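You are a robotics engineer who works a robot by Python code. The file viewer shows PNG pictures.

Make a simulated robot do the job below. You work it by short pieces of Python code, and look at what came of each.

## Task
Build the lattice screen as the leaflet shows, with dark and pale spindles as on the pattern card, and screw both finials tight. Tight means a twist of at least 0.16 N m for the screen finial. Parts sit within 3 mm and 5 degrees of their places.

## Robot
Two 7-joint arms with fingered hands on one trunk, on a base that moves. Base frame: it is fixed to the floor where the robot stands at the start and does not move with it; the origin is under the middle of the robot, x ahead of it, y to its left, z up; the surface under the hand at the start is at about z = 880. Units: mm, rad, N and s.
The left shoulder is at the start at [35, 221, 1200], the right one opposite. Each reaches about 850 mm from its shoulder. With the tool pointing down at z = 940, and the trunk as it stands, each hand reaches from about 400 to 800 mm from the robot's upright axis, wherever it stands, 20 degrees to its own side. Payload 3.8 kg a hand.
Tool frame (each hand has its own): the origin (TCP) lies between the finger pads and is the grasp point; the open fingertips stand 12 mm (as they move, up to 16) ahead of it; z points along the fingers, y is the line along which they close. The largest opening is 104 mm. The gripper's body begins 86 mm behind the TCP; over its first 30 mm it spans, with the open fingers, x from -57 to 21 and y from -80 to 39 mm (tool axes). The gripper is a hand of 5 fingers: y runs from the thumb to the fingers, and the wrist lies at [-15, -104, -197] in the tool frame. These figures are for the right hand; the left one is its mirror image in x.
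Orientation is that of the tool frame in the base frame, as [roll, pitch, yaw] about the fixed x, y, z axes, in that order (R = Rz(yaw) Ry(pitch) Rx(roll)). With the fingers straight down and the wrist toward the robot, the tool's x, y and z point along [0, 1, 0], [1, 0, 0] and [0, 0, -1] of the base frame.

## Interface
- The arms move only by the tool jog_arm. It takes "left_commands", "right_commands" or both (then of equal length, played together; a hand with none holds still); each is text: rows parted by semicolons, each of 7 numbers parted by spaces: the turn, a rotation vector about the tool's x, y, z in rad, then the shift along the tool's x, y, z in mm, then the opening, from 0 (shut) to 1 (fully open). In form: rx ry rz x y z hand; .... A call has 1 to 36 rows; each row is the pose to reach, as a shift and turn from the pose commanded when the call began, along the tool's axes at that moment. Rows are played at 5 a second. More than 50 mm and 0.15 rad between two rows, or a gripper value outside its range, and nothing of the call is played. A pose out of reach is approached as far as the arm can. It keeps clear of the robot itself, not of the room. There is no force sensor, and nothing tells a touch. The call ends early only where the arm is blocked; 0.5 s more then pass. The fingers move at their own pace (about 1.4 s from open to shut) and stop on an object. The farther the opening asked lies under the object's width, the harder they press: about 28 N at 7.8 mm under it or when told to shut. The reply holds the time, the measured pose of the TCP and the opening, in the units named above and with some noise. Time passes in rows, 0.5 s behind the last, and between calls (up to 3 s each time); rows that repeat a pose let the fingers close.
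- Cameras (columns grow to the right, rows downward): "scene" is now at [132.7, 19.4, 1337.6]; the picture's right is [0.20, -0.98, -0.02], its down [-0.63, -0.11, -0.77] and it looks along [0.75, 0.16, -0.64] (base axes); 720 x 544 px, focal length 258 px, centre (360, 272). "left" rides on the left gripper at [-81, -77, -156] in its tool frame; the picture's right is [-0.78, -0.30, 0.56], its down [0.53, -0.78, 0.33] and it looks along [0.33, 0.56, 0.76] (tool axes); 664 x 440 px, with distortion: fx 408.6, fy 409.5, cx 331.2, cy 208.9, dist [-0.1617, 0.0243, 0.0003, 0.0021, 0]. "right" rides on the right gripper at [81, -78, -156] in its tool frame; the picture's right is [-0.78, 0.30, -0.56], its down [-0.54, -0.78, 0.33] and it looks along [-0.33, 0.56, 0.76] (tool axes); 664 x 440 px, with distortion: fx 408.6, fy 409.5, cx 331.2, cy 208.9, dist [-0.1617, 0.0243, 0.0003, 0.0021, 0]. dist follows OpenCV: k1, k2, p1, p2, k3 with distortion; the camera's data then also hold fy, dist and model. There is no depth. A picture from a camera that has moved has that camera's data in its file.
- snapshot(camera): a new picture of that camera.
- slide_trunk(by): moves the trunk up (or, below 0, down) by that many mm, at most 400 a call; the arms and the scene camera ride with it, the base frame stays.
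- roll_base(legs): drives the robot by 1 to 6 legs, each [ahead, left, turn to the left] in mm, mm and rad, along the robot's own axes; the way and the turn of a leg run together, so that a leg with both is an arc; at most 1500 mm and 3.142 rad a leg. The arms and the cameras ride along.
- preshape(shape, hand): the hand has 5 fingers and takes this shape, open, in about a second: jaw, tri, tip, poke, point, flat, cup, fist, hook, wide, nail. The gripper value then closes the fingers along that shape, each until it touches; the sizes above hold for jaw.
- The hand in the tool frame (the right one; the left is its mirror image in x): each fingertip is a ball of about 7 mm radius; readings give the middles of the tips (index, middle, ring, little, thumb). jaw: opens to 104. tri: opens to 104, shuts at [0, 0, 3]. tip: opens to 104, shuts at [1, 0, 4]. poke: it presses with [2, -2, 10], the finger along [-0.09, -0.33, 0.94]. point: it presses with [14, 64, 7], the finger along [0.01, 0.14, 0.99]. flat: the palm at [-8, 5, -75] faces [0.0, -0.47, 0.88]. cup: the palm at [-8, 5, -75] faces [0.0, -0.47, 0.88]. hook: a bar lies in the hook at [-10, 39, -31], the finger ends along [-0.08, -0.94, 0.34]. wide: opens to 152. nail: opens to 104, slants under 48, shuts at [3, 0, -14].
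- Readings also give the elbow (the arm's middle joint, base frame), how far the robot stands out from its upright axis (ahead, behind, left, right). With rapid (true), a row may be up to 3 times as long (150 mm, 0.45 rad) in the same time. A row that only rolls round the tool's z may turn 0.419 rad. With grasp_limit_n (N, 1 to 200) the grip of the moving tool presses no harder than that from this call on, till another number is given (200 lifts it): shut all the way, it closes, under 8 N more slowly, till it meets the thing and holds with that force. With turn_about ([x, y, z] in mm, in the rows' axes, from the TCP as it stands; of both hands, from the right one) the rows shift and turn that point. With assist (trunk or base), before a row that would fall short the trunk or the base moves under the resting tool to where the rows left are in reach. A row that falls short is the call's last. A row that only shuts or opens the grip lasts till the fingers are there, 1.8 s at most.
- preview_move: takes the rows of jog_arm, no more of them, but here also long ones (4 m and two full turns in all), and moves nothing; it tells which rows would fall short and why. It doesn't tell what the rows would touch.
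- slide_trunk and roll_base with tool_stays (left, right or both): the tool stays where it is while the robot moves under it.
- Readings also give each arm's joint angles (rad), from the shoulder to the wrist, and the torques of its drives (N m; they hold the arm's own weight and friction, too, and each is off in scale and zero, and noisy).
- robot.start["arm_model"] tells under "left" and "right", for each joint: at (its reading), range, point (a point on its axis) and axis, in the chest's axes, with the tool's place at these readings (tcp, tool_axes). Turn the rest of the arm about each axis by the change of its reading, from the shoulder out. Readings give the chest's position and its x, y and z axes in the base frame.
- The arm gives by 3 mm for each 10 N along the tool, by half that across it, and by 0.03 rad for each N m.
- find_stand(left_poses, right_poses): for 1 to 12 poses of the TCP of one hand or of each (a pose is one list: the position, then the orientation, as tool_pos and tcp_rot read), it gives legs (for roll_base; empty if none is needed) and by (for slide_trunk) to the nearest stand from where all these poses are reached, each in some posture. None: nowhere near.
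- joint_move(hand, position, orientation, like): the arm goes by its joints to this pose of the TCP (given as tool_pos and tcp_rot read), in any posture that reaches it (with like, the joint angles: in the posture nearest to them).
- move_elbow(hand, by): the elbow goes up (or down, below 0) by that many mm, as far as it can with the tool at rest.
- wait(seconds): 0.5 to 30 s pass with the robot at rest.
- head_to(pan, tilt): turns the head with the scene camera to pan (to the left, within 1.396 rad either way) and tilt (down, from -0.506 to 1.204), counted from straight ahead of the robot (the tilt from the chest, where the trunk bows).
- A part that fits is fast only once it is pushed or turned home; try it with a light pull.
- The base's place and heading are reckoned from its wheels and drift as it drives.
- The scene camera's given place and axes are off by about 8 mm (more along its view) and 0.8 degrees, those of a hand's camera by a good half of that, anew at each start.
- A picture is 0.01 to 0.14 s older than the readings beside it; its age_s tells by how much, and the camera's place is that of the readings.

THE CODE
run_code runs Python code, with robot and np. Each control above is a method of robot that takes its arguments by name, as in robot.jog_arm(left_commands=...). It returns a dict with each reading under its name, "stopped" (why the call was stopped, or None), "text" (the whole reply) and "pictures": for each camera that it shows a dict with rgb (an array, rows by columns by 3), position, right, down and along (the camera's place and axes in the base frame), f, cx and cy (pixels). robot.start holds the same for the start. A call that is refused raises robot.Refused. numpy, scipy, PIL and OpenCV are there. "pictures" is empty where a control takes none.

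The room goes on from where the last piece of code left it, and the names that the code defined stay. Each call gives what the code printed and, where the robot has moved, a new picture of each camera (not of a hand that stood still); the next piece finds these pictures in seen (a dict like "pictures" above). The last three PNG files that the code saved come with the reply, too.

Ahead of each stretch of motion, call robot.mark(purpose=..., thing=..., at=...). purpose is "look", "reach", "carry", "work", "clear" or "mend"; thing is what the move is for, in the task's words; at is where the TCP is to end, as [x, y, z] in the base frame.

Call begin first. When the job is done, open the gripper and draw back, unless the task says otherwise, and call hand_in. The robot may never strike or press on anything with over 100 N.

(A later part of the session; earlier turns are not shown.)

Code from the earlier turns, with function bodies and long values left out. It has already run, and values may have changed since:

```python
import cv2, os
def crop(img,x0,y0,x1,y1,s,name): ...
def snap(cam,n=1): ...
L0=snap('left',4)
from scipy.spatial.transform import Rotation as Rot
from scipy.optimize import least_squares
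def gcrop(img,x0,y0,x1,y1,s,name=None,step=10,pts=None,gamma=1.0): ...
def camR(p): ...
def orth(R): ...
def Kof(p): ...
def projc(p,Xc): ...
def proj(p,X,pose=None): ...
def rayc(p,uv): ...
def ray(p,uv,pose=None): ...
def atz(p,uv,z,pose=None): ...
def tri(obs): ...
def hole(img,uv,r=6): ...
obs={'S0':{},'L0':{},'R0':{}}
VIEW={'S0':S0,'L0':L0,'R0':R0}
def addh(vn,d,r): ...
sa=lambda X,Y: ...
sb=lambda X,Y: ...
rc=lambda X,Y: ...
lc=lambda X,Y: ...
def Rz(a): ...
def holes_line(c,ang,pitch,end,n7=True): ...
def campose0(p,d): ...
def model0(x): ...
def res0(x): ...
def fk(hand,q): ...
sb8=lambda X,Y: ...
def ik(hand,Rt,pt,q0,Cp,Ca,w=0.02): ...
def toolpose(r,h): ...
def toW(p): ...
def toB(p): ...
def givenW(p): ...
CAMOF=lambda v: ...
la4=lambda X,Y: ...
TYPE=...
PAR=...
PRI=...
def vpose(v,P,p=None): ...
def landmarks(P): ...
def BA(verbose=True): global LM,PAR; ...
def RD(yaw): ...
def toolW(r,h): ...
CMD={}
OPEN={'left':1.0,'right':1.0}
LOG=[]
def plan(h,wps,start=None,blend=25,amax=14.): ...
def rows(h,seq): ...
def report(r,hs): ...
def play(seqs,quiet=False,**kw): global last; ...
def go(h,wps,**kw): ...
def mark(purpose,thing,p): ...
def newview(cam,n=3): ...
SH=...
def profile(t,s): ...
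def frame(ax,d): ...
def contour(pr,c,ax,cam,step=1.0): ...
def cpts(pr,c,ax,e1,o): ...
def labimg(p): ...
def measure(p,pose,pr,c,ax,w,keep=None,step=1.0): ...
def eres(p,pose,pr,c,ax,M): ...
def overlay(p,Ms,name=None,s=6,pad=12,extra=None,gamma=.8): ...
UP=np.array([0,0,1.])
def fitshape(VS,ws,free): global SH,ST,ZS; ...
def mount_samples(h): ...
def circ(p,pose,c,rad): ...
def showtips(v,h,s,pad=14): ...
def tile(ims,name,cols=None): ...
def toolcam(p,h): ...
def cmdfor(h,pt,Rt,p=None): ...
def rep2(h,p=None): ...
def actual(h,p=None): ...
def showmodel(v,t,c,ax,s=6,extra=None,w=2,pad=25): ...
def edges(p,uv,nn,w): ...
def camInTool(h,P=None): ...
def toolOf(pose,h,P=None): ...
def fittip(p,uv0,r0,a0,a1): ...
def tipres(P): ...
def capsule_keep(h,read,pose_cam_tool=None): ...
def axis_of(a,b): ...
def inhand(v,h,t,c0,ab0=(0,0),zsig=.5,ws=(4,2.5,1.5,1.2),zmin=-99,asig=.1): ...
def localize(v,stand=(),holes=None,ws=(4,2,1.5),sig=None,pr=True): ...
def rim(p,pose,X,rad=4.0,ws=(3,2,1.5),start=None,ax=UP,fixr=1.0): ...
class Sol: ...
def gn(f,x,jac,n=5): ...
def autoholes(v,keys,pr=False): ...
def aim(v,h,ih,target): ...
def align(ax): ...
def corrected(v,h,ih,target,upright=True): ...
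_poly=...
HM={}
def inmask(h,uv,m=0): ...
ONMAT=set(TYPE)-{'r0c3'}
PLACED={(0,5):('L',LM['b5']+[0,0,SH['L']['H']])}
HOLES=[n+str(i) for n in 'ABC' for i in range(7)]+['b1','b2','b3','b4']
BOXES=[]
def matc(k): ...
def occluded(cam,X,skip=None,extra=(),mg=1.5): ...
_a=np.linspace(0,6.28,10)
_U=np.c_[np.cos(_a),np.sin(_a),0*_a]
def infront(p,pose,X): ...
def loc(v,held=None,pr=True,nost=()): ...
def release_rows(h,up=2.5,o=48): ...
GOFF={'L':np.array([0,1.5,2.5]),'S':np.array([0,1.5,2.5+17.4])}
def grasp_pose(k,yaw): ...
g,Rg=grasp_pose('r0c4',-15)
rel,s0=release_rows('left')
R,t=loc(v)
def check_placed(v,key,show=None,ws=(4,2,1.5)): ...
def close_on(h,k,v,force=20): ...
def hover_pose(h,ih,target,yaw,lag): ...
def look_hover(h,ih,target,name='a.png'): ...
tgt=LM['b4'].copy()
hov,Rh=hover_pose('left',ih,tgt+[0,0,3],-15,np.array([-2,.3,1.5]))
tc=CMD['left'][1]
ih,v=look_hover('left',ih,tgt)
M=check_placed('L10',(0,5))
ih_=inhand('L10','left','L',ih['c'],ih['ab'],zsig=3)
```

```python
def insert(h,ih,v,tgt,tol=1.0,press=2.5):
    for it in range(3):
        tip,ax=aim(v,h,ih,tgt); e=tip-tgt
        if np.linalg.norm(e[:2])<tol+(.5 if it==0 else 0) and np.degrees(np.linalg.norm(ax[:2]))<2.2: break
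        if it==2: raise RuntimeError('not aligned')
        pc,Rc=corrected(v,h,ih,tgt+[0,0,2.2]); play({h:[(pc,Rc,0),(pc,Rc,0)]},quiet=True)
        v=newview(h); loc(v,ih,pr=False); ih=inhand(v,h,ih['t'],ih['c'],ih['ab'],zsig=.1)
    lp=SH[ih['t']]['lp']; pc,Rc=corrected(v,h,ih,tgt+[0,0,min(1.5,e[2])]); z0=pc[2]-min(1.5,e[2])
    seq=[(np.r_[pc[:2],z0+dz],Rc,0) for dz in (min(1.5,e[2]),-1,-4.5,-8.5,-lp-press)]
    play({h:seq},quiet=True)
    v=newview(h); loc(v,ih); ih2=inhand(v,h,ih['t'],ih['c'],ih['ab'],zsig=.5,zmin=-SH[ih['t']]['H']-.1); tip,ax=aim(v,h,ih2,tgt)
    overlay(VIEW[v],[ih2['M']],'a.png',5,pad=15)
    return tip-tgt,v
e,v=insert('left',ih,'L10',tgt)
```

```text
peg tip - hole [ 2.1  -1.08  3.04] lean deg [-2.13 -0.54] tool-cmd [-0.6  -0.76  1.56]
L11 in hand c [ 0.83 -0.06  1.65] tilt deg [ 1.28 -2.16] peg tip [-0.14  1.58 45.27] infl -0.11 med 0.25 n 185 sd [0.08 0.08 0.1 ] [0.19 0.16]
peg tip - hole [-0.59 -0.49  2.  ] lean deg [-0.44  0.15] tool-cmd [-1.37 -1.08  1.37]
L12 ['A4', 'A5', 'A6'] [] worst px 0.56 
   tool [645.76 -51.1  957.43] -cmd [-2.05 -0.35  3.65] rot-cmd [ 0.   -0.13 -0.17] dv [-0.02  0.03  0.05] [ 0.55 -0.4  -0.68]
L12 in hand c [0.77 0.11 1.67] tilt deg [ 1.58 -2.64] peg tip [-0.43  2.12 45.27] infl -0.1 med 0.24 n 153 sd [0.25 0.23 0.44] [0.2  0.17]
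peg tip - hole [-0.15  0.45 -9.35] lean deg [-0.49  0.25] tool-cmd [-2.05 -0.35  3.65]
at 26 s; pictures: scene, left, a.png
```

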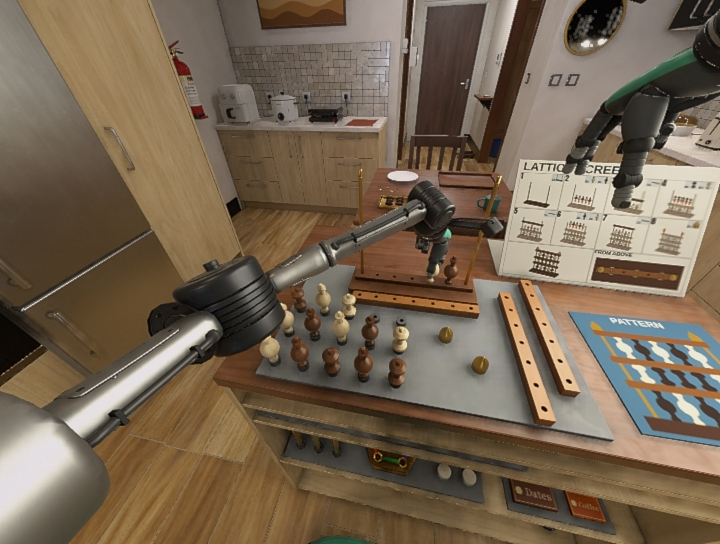

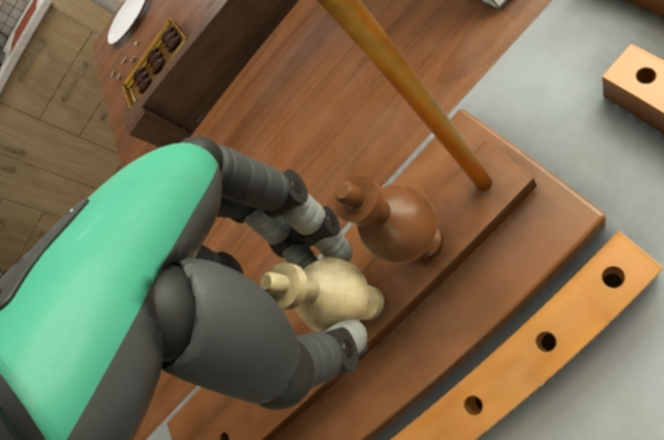

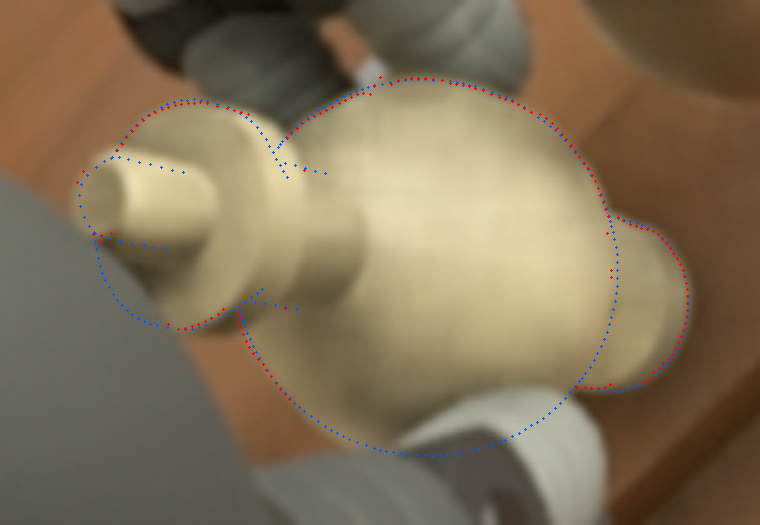

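```python
PLACED[(0,4)]=('L',LM['b4']+[0,0,SH['L']['H']]); HOLES.remove('b4')
def onplane(p,pose,uv,axis,val):
    t,d=ray(p,uv,pose); return t+d*((val-t[axis])/d[:,axis])[:,None]
cp=camInTool('left')
print('ring joint',onplane(L0,cp,[[225,252],[222,250],[238,260]],0,19))
print('index DIP,PIP (open 50)',onplane(L0,cp,[[321,205],[287,173]],0,-17), 'MCP side',onplane(L0,cp,[[205,150]],0,-19))
s_=newview('scene',6); r_=newview('right')
def toolview(v,h,s,ptsT,pad=25):
    p=VIEW[v]; R,t=toolW(p['read'],h); uv=proj(p,np.array(ptsT,float)@R.T+t,vpose(v,PAR)); x0,y0=uv.min(0)-pad; x1,y1=uv.max(0)+pad
    return gcrop(p['rgb'],x0,y0,x1,y1,s,pts=uv,gamma=.6)
G=[(25,-6,-56),(26,-2,-36),(27,22,-40),(37,-8,-62),(38,-2,-46),(41,18,-52)]
tile([toolview('S1','left',9,G,18),toolview('S2','left',9,G,18),toolview('S4','left',12,G,14)],'a.png')
tile([gcrop(VIEW['L8']['rgb'],180,200,290,300,8,pts=proj(L0,np.array(G,float),cp),gamma=.55),toolview('S1','right',9,np.array(G)*[-1,1,1],18)],'b.png')
```

```text
ring joint [[ 19.    20.77 -41.93]
 [ 19.    21.27 -43.52]
 [ 19.    18.89 -34.78]]
index DIP,PIP (open 50) [[-17.    33.7  -13.74]
 [-17.    41.82 -35.19]] MCP side [[-19.    22.88 -85.09]]
at 26 s; pictures: a.png, b.png
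```

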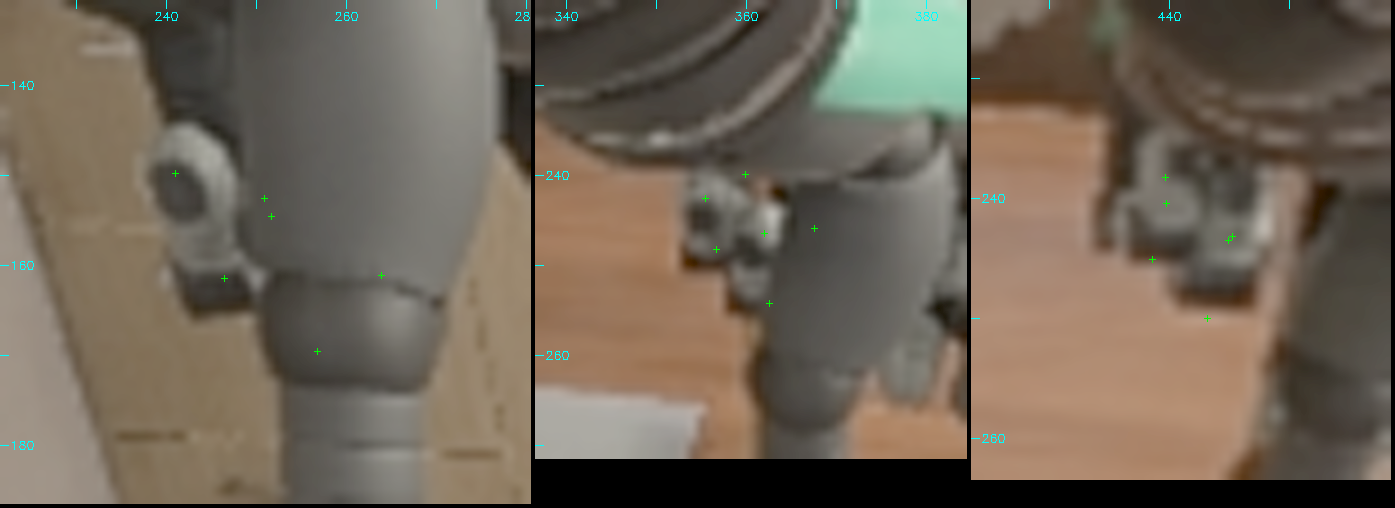

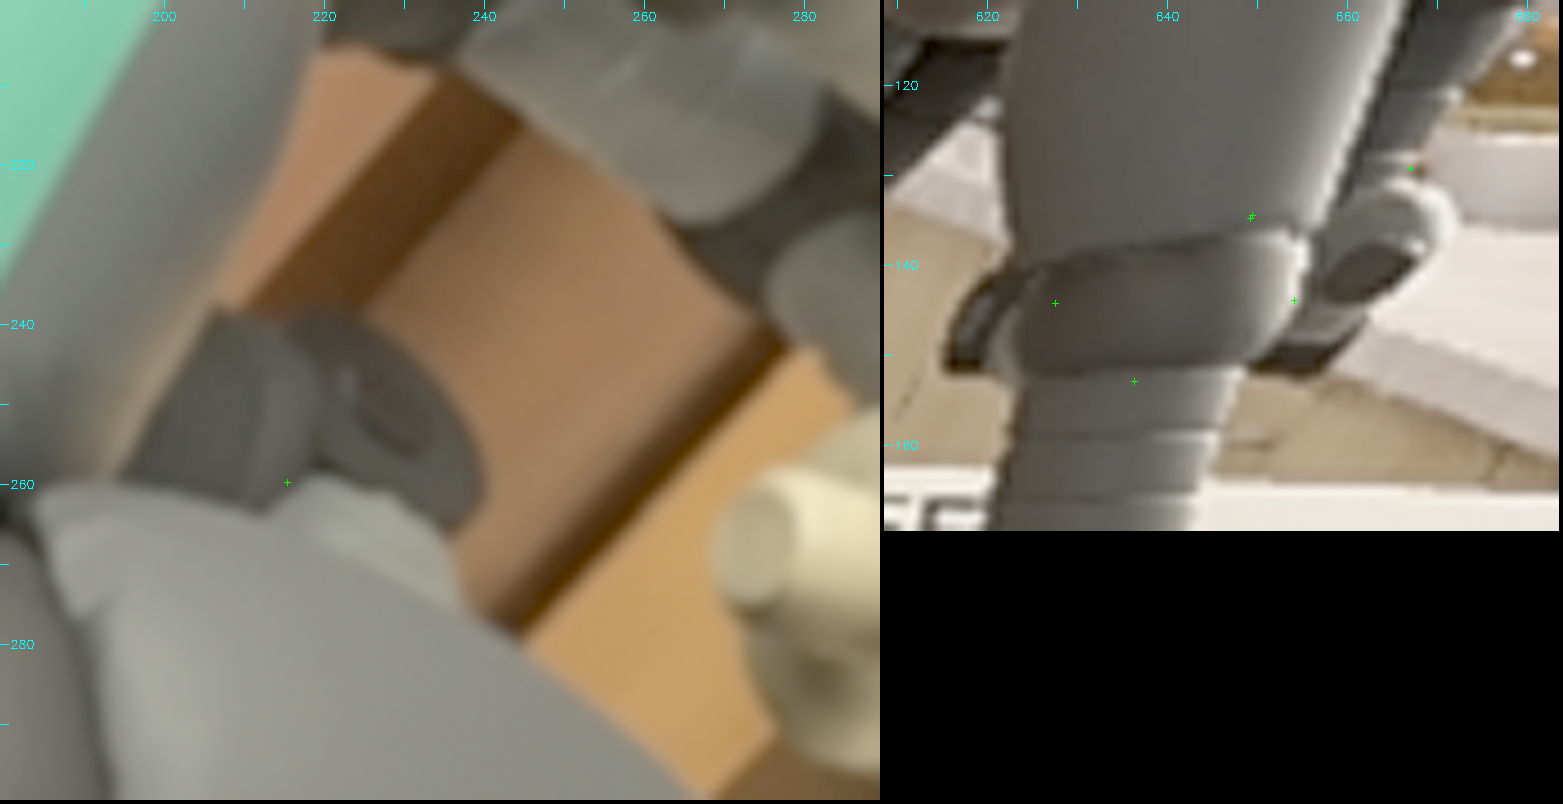

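```python
def hand_spheres(h,w):
    w=max(w,26); S=[]
    def seg(a,b,ra,rb,n=4):
        for u in np.linspace(0,1,n): S.append(np.r_[np.array(a,float)*(1-u)+np.array(b,float)*u,ra*(1-u)+rb*u])
    for x in(-9.3,9.3):
        a,b,c,d=(x,w/2+7,3.5),(x,.42*w+13.5,-14),(x,.27*w+28.5,-35),(x,23,-85)
        seg(a,b,6.5,8.3,3);seg(b,c,8.3,9,3);seg(c,d,9,11,5)
    a,b,c,d=(0,-w/2-7,3),(0,-w/2-14,-20),(0,-w/4-27,-45),(0,-38,-72)
    seg(a,b,7.5,10.5,3);seg(b,c,10.5,13,3);seg(c,d,13,19,4)
    seg((27,23,-85),(27,21,-41),10,8.5,5);seg((27,21,-41),(26,0,-43),8.5,8,3);seg((26,0,-43),(25,-6,-56),8,7,2)
    seg((43,20,-88),(41,18,-52),9,8,4);seg((41,18,-52),(39,-2,-48),8,7.5,3);seg((39,-2,-48),(37,-8,-62),7.5,7,2)
    for y,z in((22,-88),(-5,-98),(-35,-112)): seg((-8,y,z),(42,y,z),16,16,5)
    seg((15,-58,-135),(15,-104,-197),38,50,4); seg((-20,-80,-160),(-80,-85,-168),12,12,4); S.append(np.array([-86,-85,-167,33.]))
    S=np.array(S)
    if h=='right': S[:,0]*=-1
    return S
def clearance(h,seq,held=None,skip=()):
    out={}; seq=[(CMD[h][1],CMD[h][0],OPEN[h])]+list(seq) if not isinstance(seq,tuple) else list(seq)
    fine=[]
    for a,b in zip(seq[:-1],seq[1:]):
        for u in (.25,.5,.75,1): fine.append((a[0]*(1-u)+b[0]*u,b[1] if u>.5 else a[1],a[2]*(1-u)+b[2]*u))
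    sp=list(PLACED.items())+[(k,(TYPE[k][1],matc(k))) for k in ONMAT]; oh='left' if h=='right' else 'right'
    SO=hand_spheres(oh,OPEN[oh]*104); XO=SO[:,:3]@CMD[oh][0].T+CMD[oh][1]
    for p,R,o in fine:
        S=hand_spheres(h,o*104)
        if held is not None:
            pr=profile(held['t'],SH[held['t']]); zz=np.linspace(-SH[held['t']]['H']+2,SH[held['t']]['H'],9)
            S=np.r_[S,np.c_[held['c']+np.outer(zz,held['ax']),np.interp(zz,pr[:,0]+np.arange(len(pr))*1e-6,pr[:,1])]]
        X=S[:,:3]@R.T+p
        def upd(k,d): out[k]=min(out.get(k,1e9),float(d))
        for k,(t,c) in sp:
            if k in skip: continue
            pr=profile(t,SH[t]); rr=np.linalg.norm(X[:,:2]-c[:2],axis=1)
            upd(k,(np.hypot(np.maximum(rr[:,None]-pr[None,:,1],0),X[:,2:3]-c[2]-pr[None,:,0]).min(1)-S[:,3]).min())
        for k in('b0','b6'):
            if k not in skip: upd(k,(np.hypot(np.linalg.norm(X[:,:2]-LM[k][:2],axis=1),np.maximum(X[:,2]-PAR['z'][2],0))-4-S[:,3]).min())
        upd('other hand',(np.linalg.norm(X[:,None]-XO[None],axis=-1)-S[:,3:4]-SO[None,:,3]).min())
    o=sorted(out.items(),key=lambda kv:kv[1])[:4]; print('clear',[(k,round(d,1)) for k,d in o]); return o[0][1]
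def safe_go(h,wps,held=None,skip=(),lim=3,**kw):
    seq=plan(h,wps); 
    if clearance(h,seq,held,skip)<lim: raise RuntimeError('too close')
    return play({h:seq},**kw)
NAME={'DL':'dark long spindle','PL':'pale long spindle','DS':'dark short spindle','PS':'pale short spindle'}
def letgo(h,thing,o=48):
    mark('clear',thing,CMD[h][1]+[0,0,66]); rel,s0=release_rows(h,o=o); play({h:rel},quiet=True)
def fetch(h,k,yaw,pre,lag=np.array([-.6,.8,1.3])):
    g,Rg=grasp_pose(k,yaw); mark('reach',NAME[TYPE[k]],g); g=g-lag
    safe_go(h,[(p,Rg if i else None,None,s) for i,(p,s) in enumerate(pre)]+[(np.r_[g[:2],1018],Rg,50 if TYPE[k][1]=='L' else 47,38),(g,None,None,20)])
    v=newview(h); R,t=loc(v); print('centre in tool',(matc(k)-t)@R); return v
def carry(h,ih,tgt,yaw,lag,lift=48,side=3,mid=None):
    hov,Rh=hover_pose(h,ih,tgt+[0,0,3],yaw,np.array(lag)); tc=CMD[h][1]
    mark('carry',NAME[TYPE[ih['k']]],hov-[0,0,12])
    w=[(tc+[0,0,14],None,None,7),(tc+[0,0,lift],None,None,25)]+[(m,None,None,38) for m in (mid or [])]+[(hov+[-50,2*side,24],Rh,None,38),(hov+[0,side,18],None,None,25),(hov,None,None,10)]
    safe_go(h,w,held=ih)
    return look_hover(h,ih,tgt)
letgo('left','pale long spindle'); t=CMD['left'][1]
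v=fetch('left','r1c3',-15,[(t+[0,0,68],25),([595,-25,1030],38)])
ih,v=close_on('left','r1c3',v,force=16)
tgt=LM['b3'].copy()
ih,v=carry('left',ih,tgt,-15,[-1,-.5,1.5])
```

```text
clear [((0, 4), 5.6), ('r1c3', 8.4), ('r2c3', 11.0), ('r1c2', 12.2)]
left at [452.23  68.91 940.6 ] err [0.27 1.29 1.36] rot [0.11 0.18 0.09] w 48.8 q [ 1.04  0.79 -1.13  2.17  0.67 -1.42  0.98]
L13 ['A2', 'A3', 'A4', 'b2', 'b3'] ['r1c3', 'r1c4', 'r2c3', 'r2c4'] worst px 0.67 
   tool [451.82  67.78 940.46] -cmd [-0.14  0.16  1.22] rot-cmd [0.2  0.   0.31] dv [-0.01 -0.08 -0.04] [ 0.62 -0.94 -0.26]
centre in tool [0.49 0.9  2.42]
left at [451.59  68.62 940.1 ] err [0.08 0.38 0.79] rot [-0.    0.21  0.08] w 28.0 q [ 1.03  0.8  -1.13  2.17  0.67 -1.41  0.98]
L14 ['A2', 'A3', 'A4', 'b2', 'b3'] ['r1c4', 'r2c4'] worst px 0.61 
   tool [451.28  67.45 939.76] -cmd [-0.22 -0.8   0.44] rot-cmd [ 0.11 -0.02  0.28] dv [-0.03 -0.11 -0.07] [-0.48  0.   -0.71]
standing centre in tool [0.95 1.33 1.72]
L14 in hand c [ 0.72 -0.4   1.77] tilt deg [ 0.91 -1.43] peg tip [ 0.03  0.69 45.41] infl -0.12 med 0.23 n 154 sd [0.12 0.13 0.2 ] [0.22 0.22]
clear [((0, 4), 12.0), ('r1c2', 12.8), ('r2c3', 18.3), ('r1c4', 25.4)]
left at [646.44  -7.24 968.4 ] err [-1.4   0.23  0.02] rot [-0.01  0.16  0.1 ] w 26.2 q [ 1.33  0.22 -1.13  1.17  0.78 -1.25  0.6 ]
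L15 ['A3', 'A4', 'A5'] [] worst px 0.04 
   tool [645.33  -7.19 969.66] -cmd [-2.51  0.28  1.28] rot-cmd [-0.06  0.13  0.04] dv [-0.12  0.04 -0.02] [-0.13  0.41 -0.32]
L15 in hand c [ 0.6  -0.48  1.79] tilt deg [ 1.6  -0.17] peg tip [-0.61 -0.35 45.43] infl -0.05 med 0.24 n 152 sd [0.12 0.14 0.15] [0.22 0.22]
peg tip - hole [-2.78  0.38  2.78] lean deg [1.52 0.39] tool-cmd [-2.51  0.28  1.28]
at 36 s; pictures: scene, left, a.png
```

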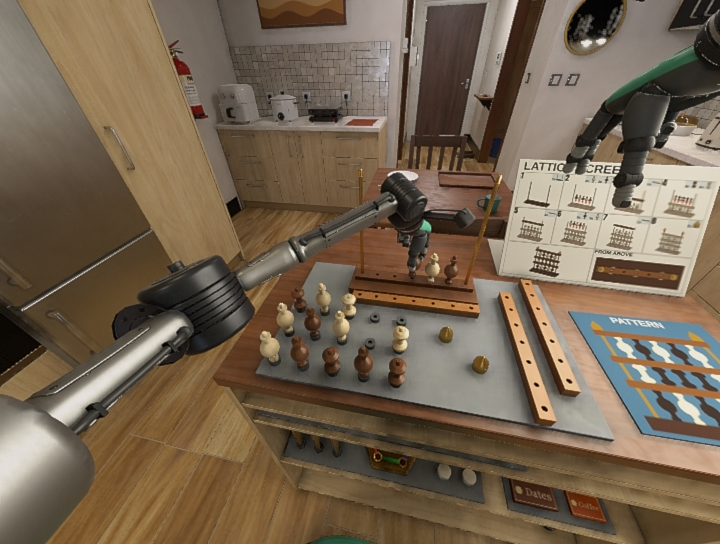

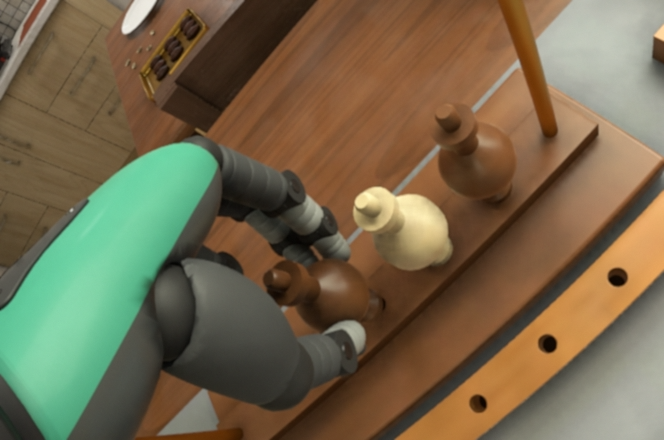

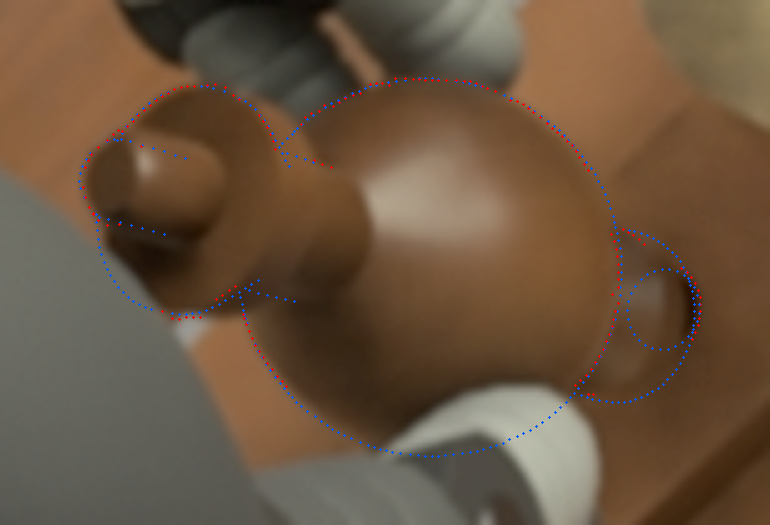

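```python
def inhand(v,h,t,c0,ab0=(0,0),zsig=.5,ws=(4,2.5,1.5,1.2),zmin=-99,asig=.1,avoid=None):
    p=VIEW[v]; cp=camInTool(h); pr=profile(t,SH[t]); kp=capsule_keep(h,p['read']); x=np.r_[c0,ab0,0.]; x0=x.copy()
    if avoid is None: avoid=AVOID[0]
    if avoid is not None: au=proj(p,avoid,vpose(v,PAR))[0]
    for w in ws:
        M=measure(p,cp,pr,x[:3],axis_of(*x[3:5]),w,lambda X,uv,z:kp(X)&(z>zmin)&((np.linalg.norm(uv-au,axis=1)>11.5)|(z>-15) if avoid is not None and zmin<-50 else True),.7)
        def f(x):
            e=eres(p,cp,pr,x[:3],axis_of(*x[3:5]),M)+x[5]*M['w']; sc=.35*max(1,w/1.5)
            return np.r_[np.sign(e)*np.sqrt(np.log1p((e/sc)**2))*.5,(x[2]-x0[2])/zsig,(x[:2]-x0[:2])/4,(x[3:5]-x0[3:5])/asig,x[5]/.2]
        s=least_squares(f,x); x=s.x
    e=eres(p,cp,pr,x[:3],axis_of(*x[3:5]),M); sd=np.sqrt(np.diag(np.linalg.inv(s.jac.T@s.jac)))
    ax=axis_of(*x[3:5]); tip=x[:3]-ax*(SH[t]['H']+SH[t]['lp'])
    print(v,'in hand c',x[:3],'tilt',np.degrees(x[3:5]),'tip',tip,'med',np.median(abs(e)).round(2),'n',len(e),'sd',np.degrees(sd[3:5]))
    return dict(c=x[:3],ab=x[3:5],ax=ax,tip=tip,M=M,t=t)
AVOID=[tgt]
ih_=inhand('L15','left','L',[.72,-.4,1.77],np.radians([.9,-1.4]),zsig=.15); aim('L15','left',ih_,tgt)
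tile([overlay(VIEW['L15'],[ih_['M']],None,8,pad=15,gamma=.6),gcrop(VIEW['L15']['rgb'],350,275,400,335,12,gamma=.6,step=0)],'a.png')
for key in ((0,4),(0,5)): check_placed('L15',key)
```

```text
L15 in hand c [ 0.8  -0.22  1.78] tilt [ 1.04 -0.73] tip [ 0.01  0.34 45.43] med 0.19 n 146 sd [0.25 0.26]
peg tip - hole [-1.96  0.81  2.77] lean deg [ 0.84 -0.  ] tool-cmd [-2.51  0.28  1.28]
(0, 4) foot off [-0.57  0.34  0.42] lean [0.53 0.07] top off [0.15 0.44] n 158
(0, 5) foot off [ 0.36  0.64 -0.19] lean [ 0.6  -0.16] top off [1.18 0.41] n 137
at 36 s; pictures: a.png
```

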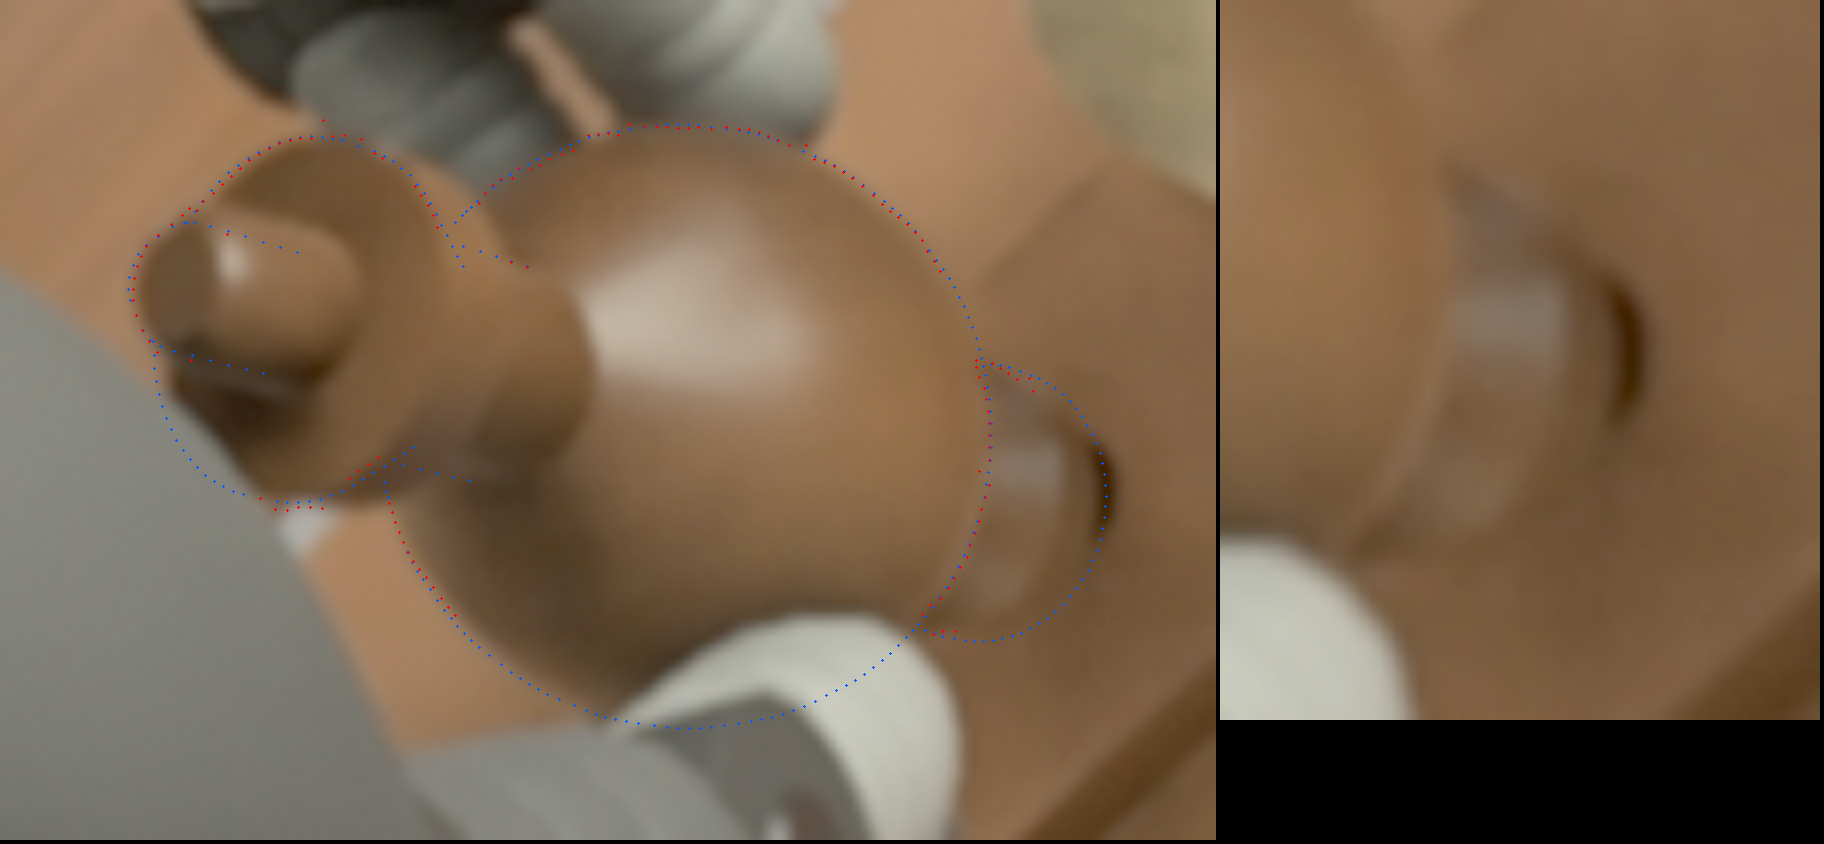

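```python
ih_['k']='r1c3'
e,v=insert('left',ih_,'L15',tgt)
```

```text
peg tip - hole [-1.96  0.81  2.77] lean deg [ 0.84 -0.  ] tool-cmd [-2.51  0.28  1.28]
L16 in hand c [ 0.75 -0.33  1.79] tilt [ 0.65 -0.42] tip [ 0.25 -0.02 45.44] med 0.21 n 147 sd [0.28 0.24]
peg tip - hole [0.68 0.61 1.82] lean deg [-0.09 -0.66] tool-cmd [-1.78  0.4   0.9 ]
L17 ['A3', 'A4', 'A5'] [] worst px 0.08 
   tool [646.73  -8.1  957.74] -cmd [-1.8   0.26  3.33] rot-cmd [-0.13 -0.16  0.05] dv [-0.04  0.11  0.08] [ 0.33  0.28 -0.56]
L17 in hand c [1.06 0.04 1.9 ] tilt [1.17 0.08] tip [ 0.17 -0.02 45.55] med 0.16 n 169 sd [0.25 0.23]
peg tip - hole [-0.04 -0.44 -9.27] lean deg [0.61 0.65] tool-cmd [-1.8   0.26  3.33]
at 38 s; pictures: scene, left, a.png
```

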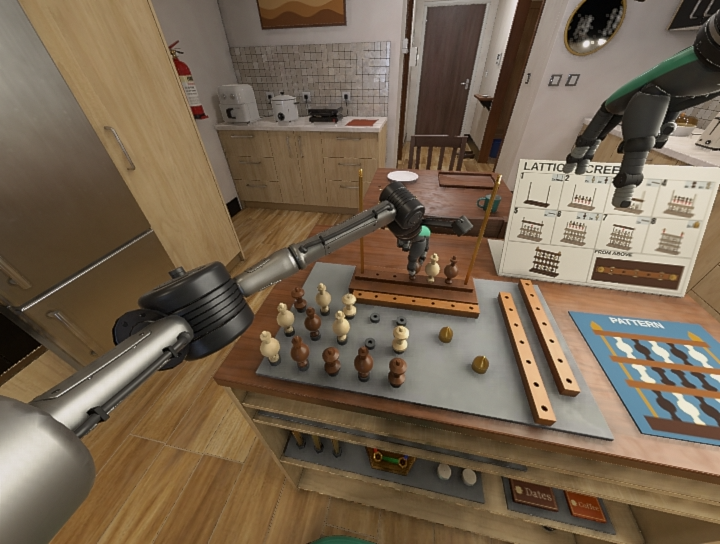

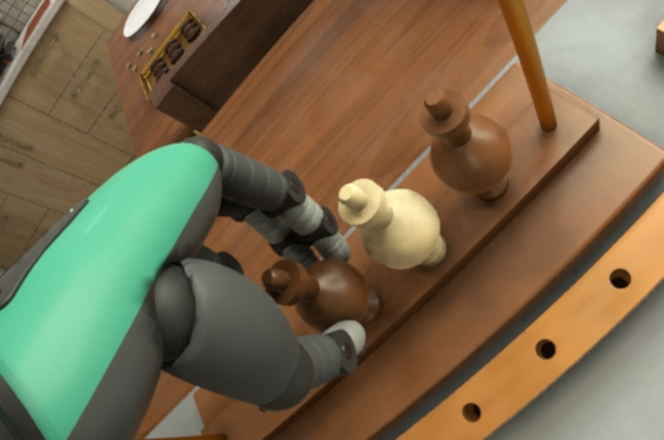

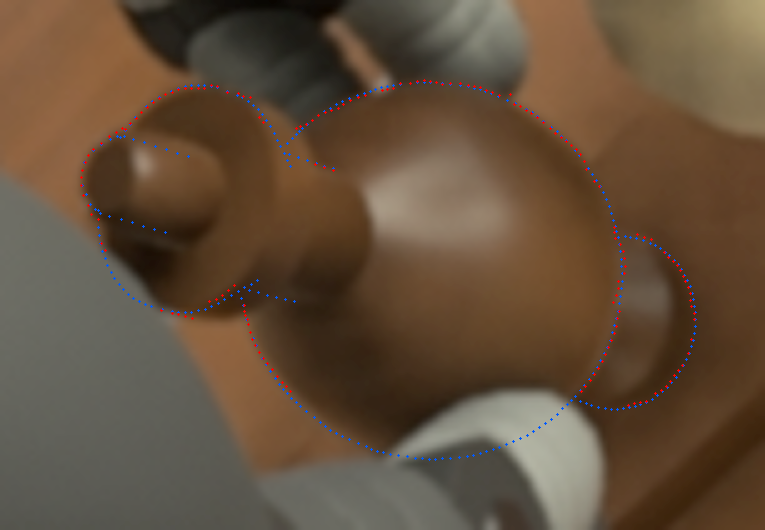

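```python
def placed(key,t,tgt,hole):
    PLACED[key]=(t,tgt+[0,0,SH[t]['H']]); AVOID[0]=None
    if hole in HOLES: HOLES.remove(hole)
placed((0,3),'L',tgt,'b3')
letgo('left','dark long spindle'); t=CMD['left'][1]
v=fetch('left','r0c1',-15,[(t+[0,0,68],25),([570,45,1030],38)])
ih,v=close_on('left','r0c1',v,force=16)
tgt=LM['b2'].copy(); AVOID[0]=tgt
ih,v=carry('left',ih,tgt,-15,[-1.9,0,1.4],mid=[[572,150,992]])
```

```text
clear [((0, 3), 4.6), ('r0c1', 8.4), ('r1c1', 10.7), ((0, 4), 15.7)]
left at [519.88 186.26 940.5 ] err [-1.93  1.47  1.26] rot [-0.01 -0.03  0.14] w 49.2 q [ 1.    1.02 -0.99  1.98  0.9  -1.16  0.64]
L18 ['A0', 'A1', 'A2', 'b1'] ['r0c1', 'r0c2', 'r1c1', 'r1c2'] worst px 0.09 
   tool [520.05 184.95 941.55] -cmd [-1.76  0.16  2.31] rot-cmd [ 0.06 -0.11  0.1 ] dv [-0.03 -0.05 -0.02] [ 0.99 -0.76 -1.44]
centre in tool [0.91 2.45 3.51]
left at [521.35 186.45 940.5 ] err [-1.62  1.02  2.27] rot [-0.01 -0.03  0.14] w 26.8 q [ 1.    1.01 -0.99  1.97  0.9  -1.16  0.64]
L19 ['A0', 'A1', 'A2', 'b1'] ['r0c2', 'r1c1', 'r1c2'] worst px 0.16 
   tool [522.36 185.37 939.74] -cmd [-0.6  -0.06  1.51] rot-cmd [ 0.04 -0.19  0.11] dv [ 0.05 -0.04 -0.01] [ 1.   -1.83 -1.23]
standing centre in tool [-0.09  0.32  1.7 ]
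L19 in hand c [0.01 0.11 1.72] tilt [-0.25 -0.  ] tip [ 0.2   0.11 45.38] med 0.21 n 186 sd [0.18 0.16]
clear [('b0', 5.6), ((0, 3), 11.6), ('r1c1', 19.0), ('r0c0', 23.5)]
left at [647.11  37.48 968.9 ] err [-1.35  0.76  0.45] rot [-0.04  0.22  0.03] w 26.8 q [ 1.29  0.35 -1.1   1.27  0.81 -1.22  0.56]
L20 ['A2', 'A3', 'A4'] [] worst px 0.1 
   tool [646.8   36.54 969.65] -cmd [-1.67 -0.18  1.21] rot-cmd [-0.19  0.21  0.04] dv [-0.11  0.17 -0.02] [ 1.15  0.55 -0.97]
L20 in hand c [0.38 0.35 1.75] tilt [0.06 0.94] tip [ 0.33 -0.36 45.41] med 0.44 n 168 sd [0.21 0.16]
peg tip - hole [-0.35 -0.07  2.78] lean deg [1.2  0.24] tool-cmd [-1.67 -0.18  1.21]
at 48 s; pictures: scene, left, a.png
```

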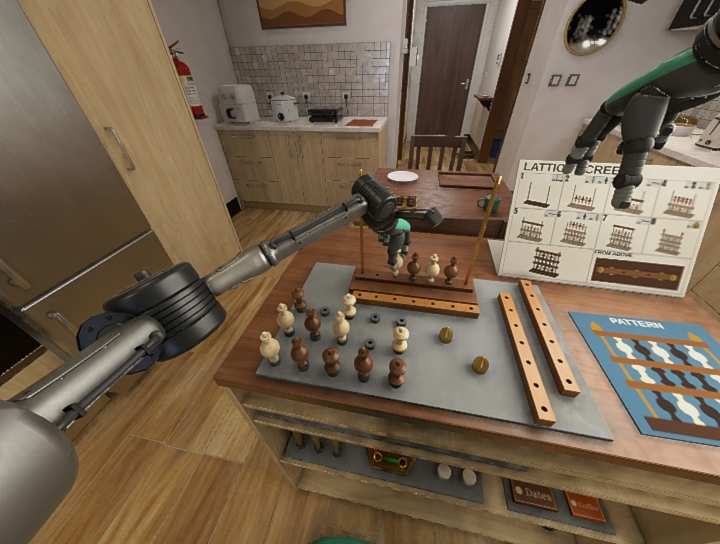

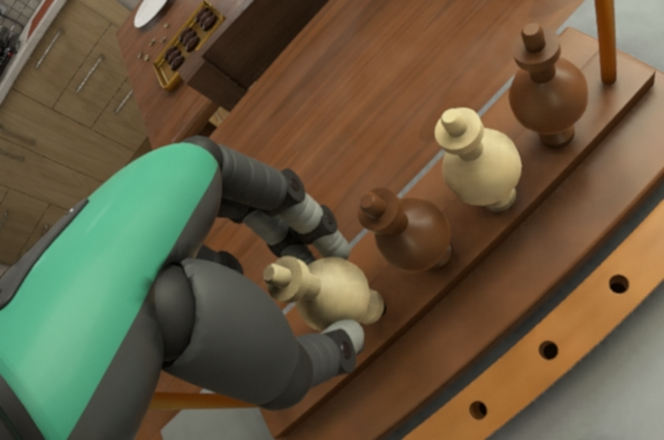

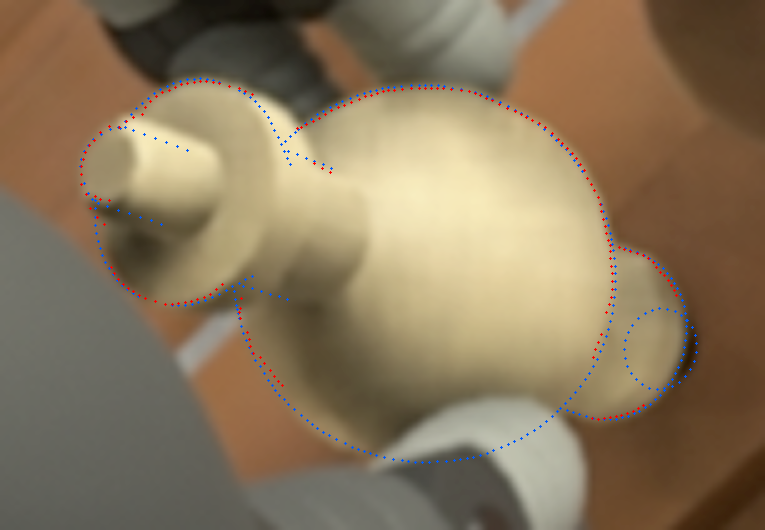

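```python
e,v=insert('left',ih,'L20',tgt)
def both_clear(sl,sr):
    n=max(len(sl),len(sr)); sl=sl+[sl[-1]]*(n-len(sl)); sr=sr+[sr[-1]]*(n-len(sr)); ds=[]
    for a,b in zip(sl,sr):
        Z=[]
        for h,(p,R,o),el in (('left',a,np.array([220,360,1130.])),('right',b,np.array([220,-360,1130.]))):
            S=hand_spheres(h,o*104); X=np.c_[S[:,:3]@R.T+p,S[:,3]]; wr=R@[15 if h=='left' else -15,-104,-197]+p
            Z.append(np.r_[X,np.c_[np.linspace(wr,el,8),[45]*8]])
        ds.append((np.linalg.norm(Z[0][:,None,:3]-Z[1][None,:,:3],axis=-1)-Z[0][:,3:4]-Z[1][None,:,3]).min())
    print('hands apart',np.round(ds)); return min(ds)
t=CMD['left'][1]+[0,0,2.5]; LPARK=np.array([520,290,1075.])
sl=plan('left',[(t+[0,0,68],None,None,25),([565,75,1040],RD(-15),None,40),(LPARK,RD(-15),47,42)],start=(CMD['left'][0],t,48/104))
g,Rg=grasp_pose('r2c3',23)
sr=plan('right',[([440,-130,1130],RD(12),70,25),(np.r_[g[:2],1022]+[0,-10,0],Rg,50,36),(np.r_[g[:2],990],Rg,50,20),(g,None,None,20)])
print(len(sl),len(sr)); both_clear(sl,sr); clearance('right',sr)
print(robot.preview_move(right_commands=rows('right',sr+[(np.array([560,70,990.]),Rg,.3),(np.array([648,80,957.]),Rg,.3)]))['text'])
```

```text
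peg tip - hole [-0.35 -0.07  2.78] lean deg [1.2  0.24] tool-cmd [-1.67 -0.18  1.21]
L21 ['A2', 'A3', 'A4'] [] worst px 0.04 
   tool [645.69  36.36 958.06] -cmd [-2.19 -0.24  3.99] rot-cmd [-0.19 -0.42  0.06] dv [-0.    0.01 -0.01] [-0.41 -0.35 -0.72]
L21 in hand c [0.86 0.86 1.87] tilt [0.48 1.08] tip [ 0.5   0.04 45.53] med 0.34 n 183 sd [0.2  0.17]
peg tip - hole [ 0.41 -0.01 -8.92] lean deg [-0.39  0.37] tool-cmd [-2.19 -0.24  3.99]
13 18
hands apart [153. 125. 103.  91.  90.  93. 107. 111. 116. 124. 133. 135. 135. 135. 140. 148. 159. 164.]
clear [('r2c3', 8.5), ('r2c2', 23.6), ('r2c4', 26.0), ('r1c2', 32.2)]
right hand would fall short: row 19, 20 (row 19: the arm would meet the other arm; short by 25.0 mm and 0.0 rad; the last pose is in reach with the trunk moved by -150.0 mm; with assist the robot looks for a place from which the rows are in reach)
right fingertips at the last pose, as now bent (base frame): [[713.0, 211.0, 955.0], [726.0, 199.0, 954.0], [690.0, 141.0, 1013.0], [697.0, 133.0, 1020.0], [634.0, 122.0, 956.0]]
at 49 s; pictures: scene, left, a.png
```

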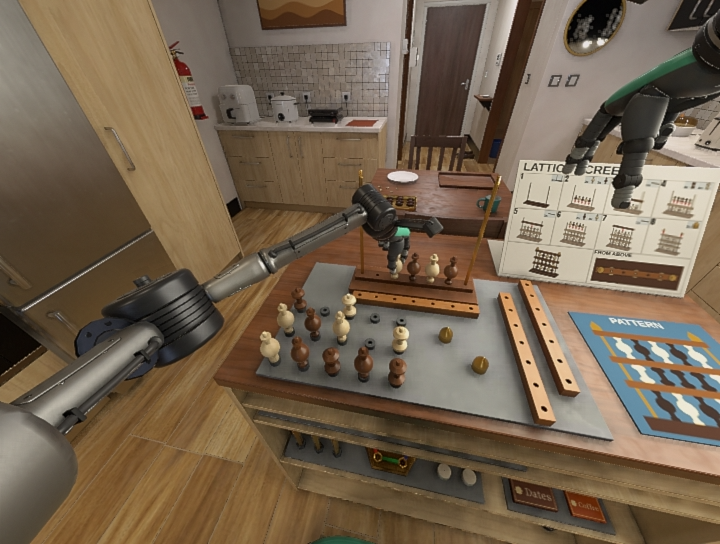

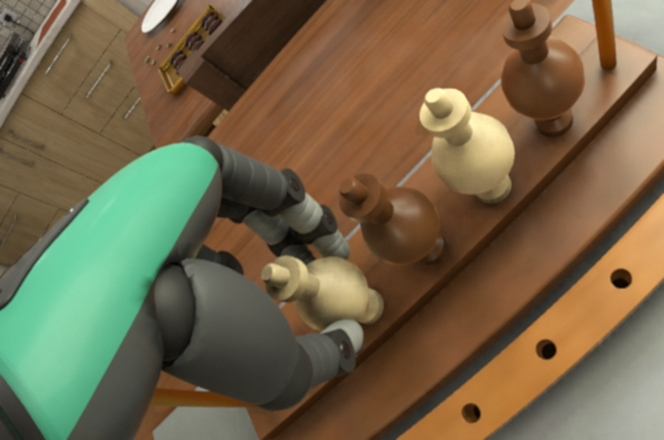

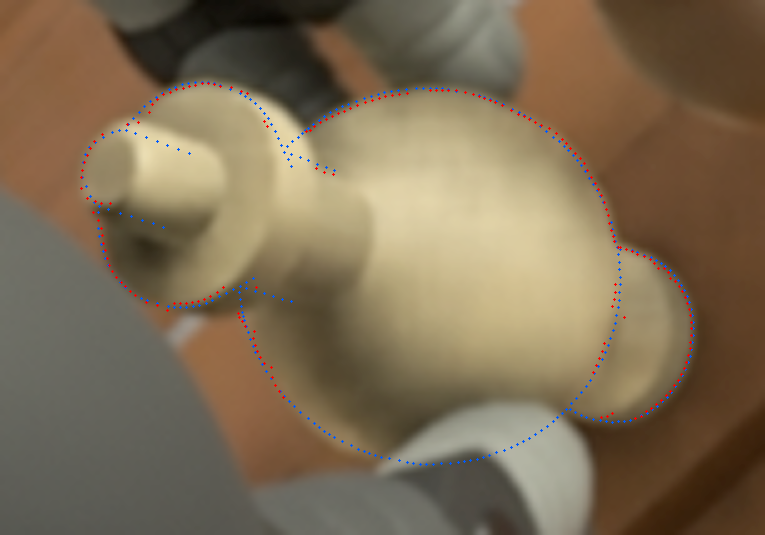

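```python
placed((0,2),'L',tgt,'b2')
letgo('left','pale long spindle')
clearance('left',sl)
print(robot.preview_move(left_commands=rows('left',sl+[sl[-1]]*(len(sr)-len(sl))),right_commands=rows('right',sr))['text'])
mark('reach','dark long spindle',g)
r=play({'left':sl,'right':sr})
v=newview('right'); R,t=loc(v); print('centre in tool',(matc('r2c3')-t)@R); vR=v
vL=newview('left'); loc(vL)
print(r['right_fingertips'])
tile([showmodel(vR,'L',matc('r2c3'),UP,6),showtips(vR,'right',4)],'a.png')
```

```text
clear [((0, 2), 5.4), ('b0', 10.7), ((0, 3), 16.0), ((0, 4), 52.6)]
every row is in reach
left fingertips at the last pose, as now bent (base frame): [[513.0, 308.0, 1072.0], [512.0, 326.0, 1072.0], [472.0, 338.0, 1133.0], [471.0, 350.0, 1139.0], [450.0, 310.0, 1073.0]]
right fingertips at the last pose, as now bent (base frame): [[469.0, 103.0, 938.0], [482.0, 91.0, 937.0], [446.0, 33.0, 996.0], [453.0, 25.0, 1003.0], [391.0, 14.0, 939.0]]
left at [ 519.55  289.76 1075.  ] err [-0.45 -0.24  0.  ] rot [0.12 0.24 0.14] w 48.0 q [ 1.14  1.22 -0.76  1.91  1.29 -1.32  0.34]
right at [381.97  66.96 942.2 ] err [ 0.23 -0.31  1.66] rot [0.04 0.05 0.13] w 50.0 q [ 1.23  0.41 -1.42  2.12 -2.53  1.53 -1.94]
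R5 ['b1'] ['r0c2', 'r1c1', 'r1c2', 'r2c1', 'r2c2', 'r2c3'] worst px 0.08 
   tool [382.7   65.84 941.51] -cmd [ 0.96 -1.43  0.97] rot-cmd [-0.04 -0.1  -0.11] dv [0.03 0.08 0.08] [ 1.67  0.31 -0.73]
centre in tool [1.7  1.17 3.47]
L22 ['A0', 'A1', 'A2', 'A3', 'b1'] ['r0c0', 'r0c2', 'r1c0', 'r1c1'] worst px 0.12 
   tool [ 518.37  288.67 1074.71] -cmd [-1.63 -1.33 -0.29] rot-cmd [-0.02  0.12  0.2 ] dv [-0.07  0.02 -0.03] [ 0.86 -1.9  -0.77]
[[7.7, 32.0, 3.7], [-8.0, 32.1, 4.3], [-25.1, -6.2, -55.1], [-36.4, -7.9, -61.1], [-0.5, -32.8, 2.6]]
at 55 s; pictures: scene, right, left, a.png
```

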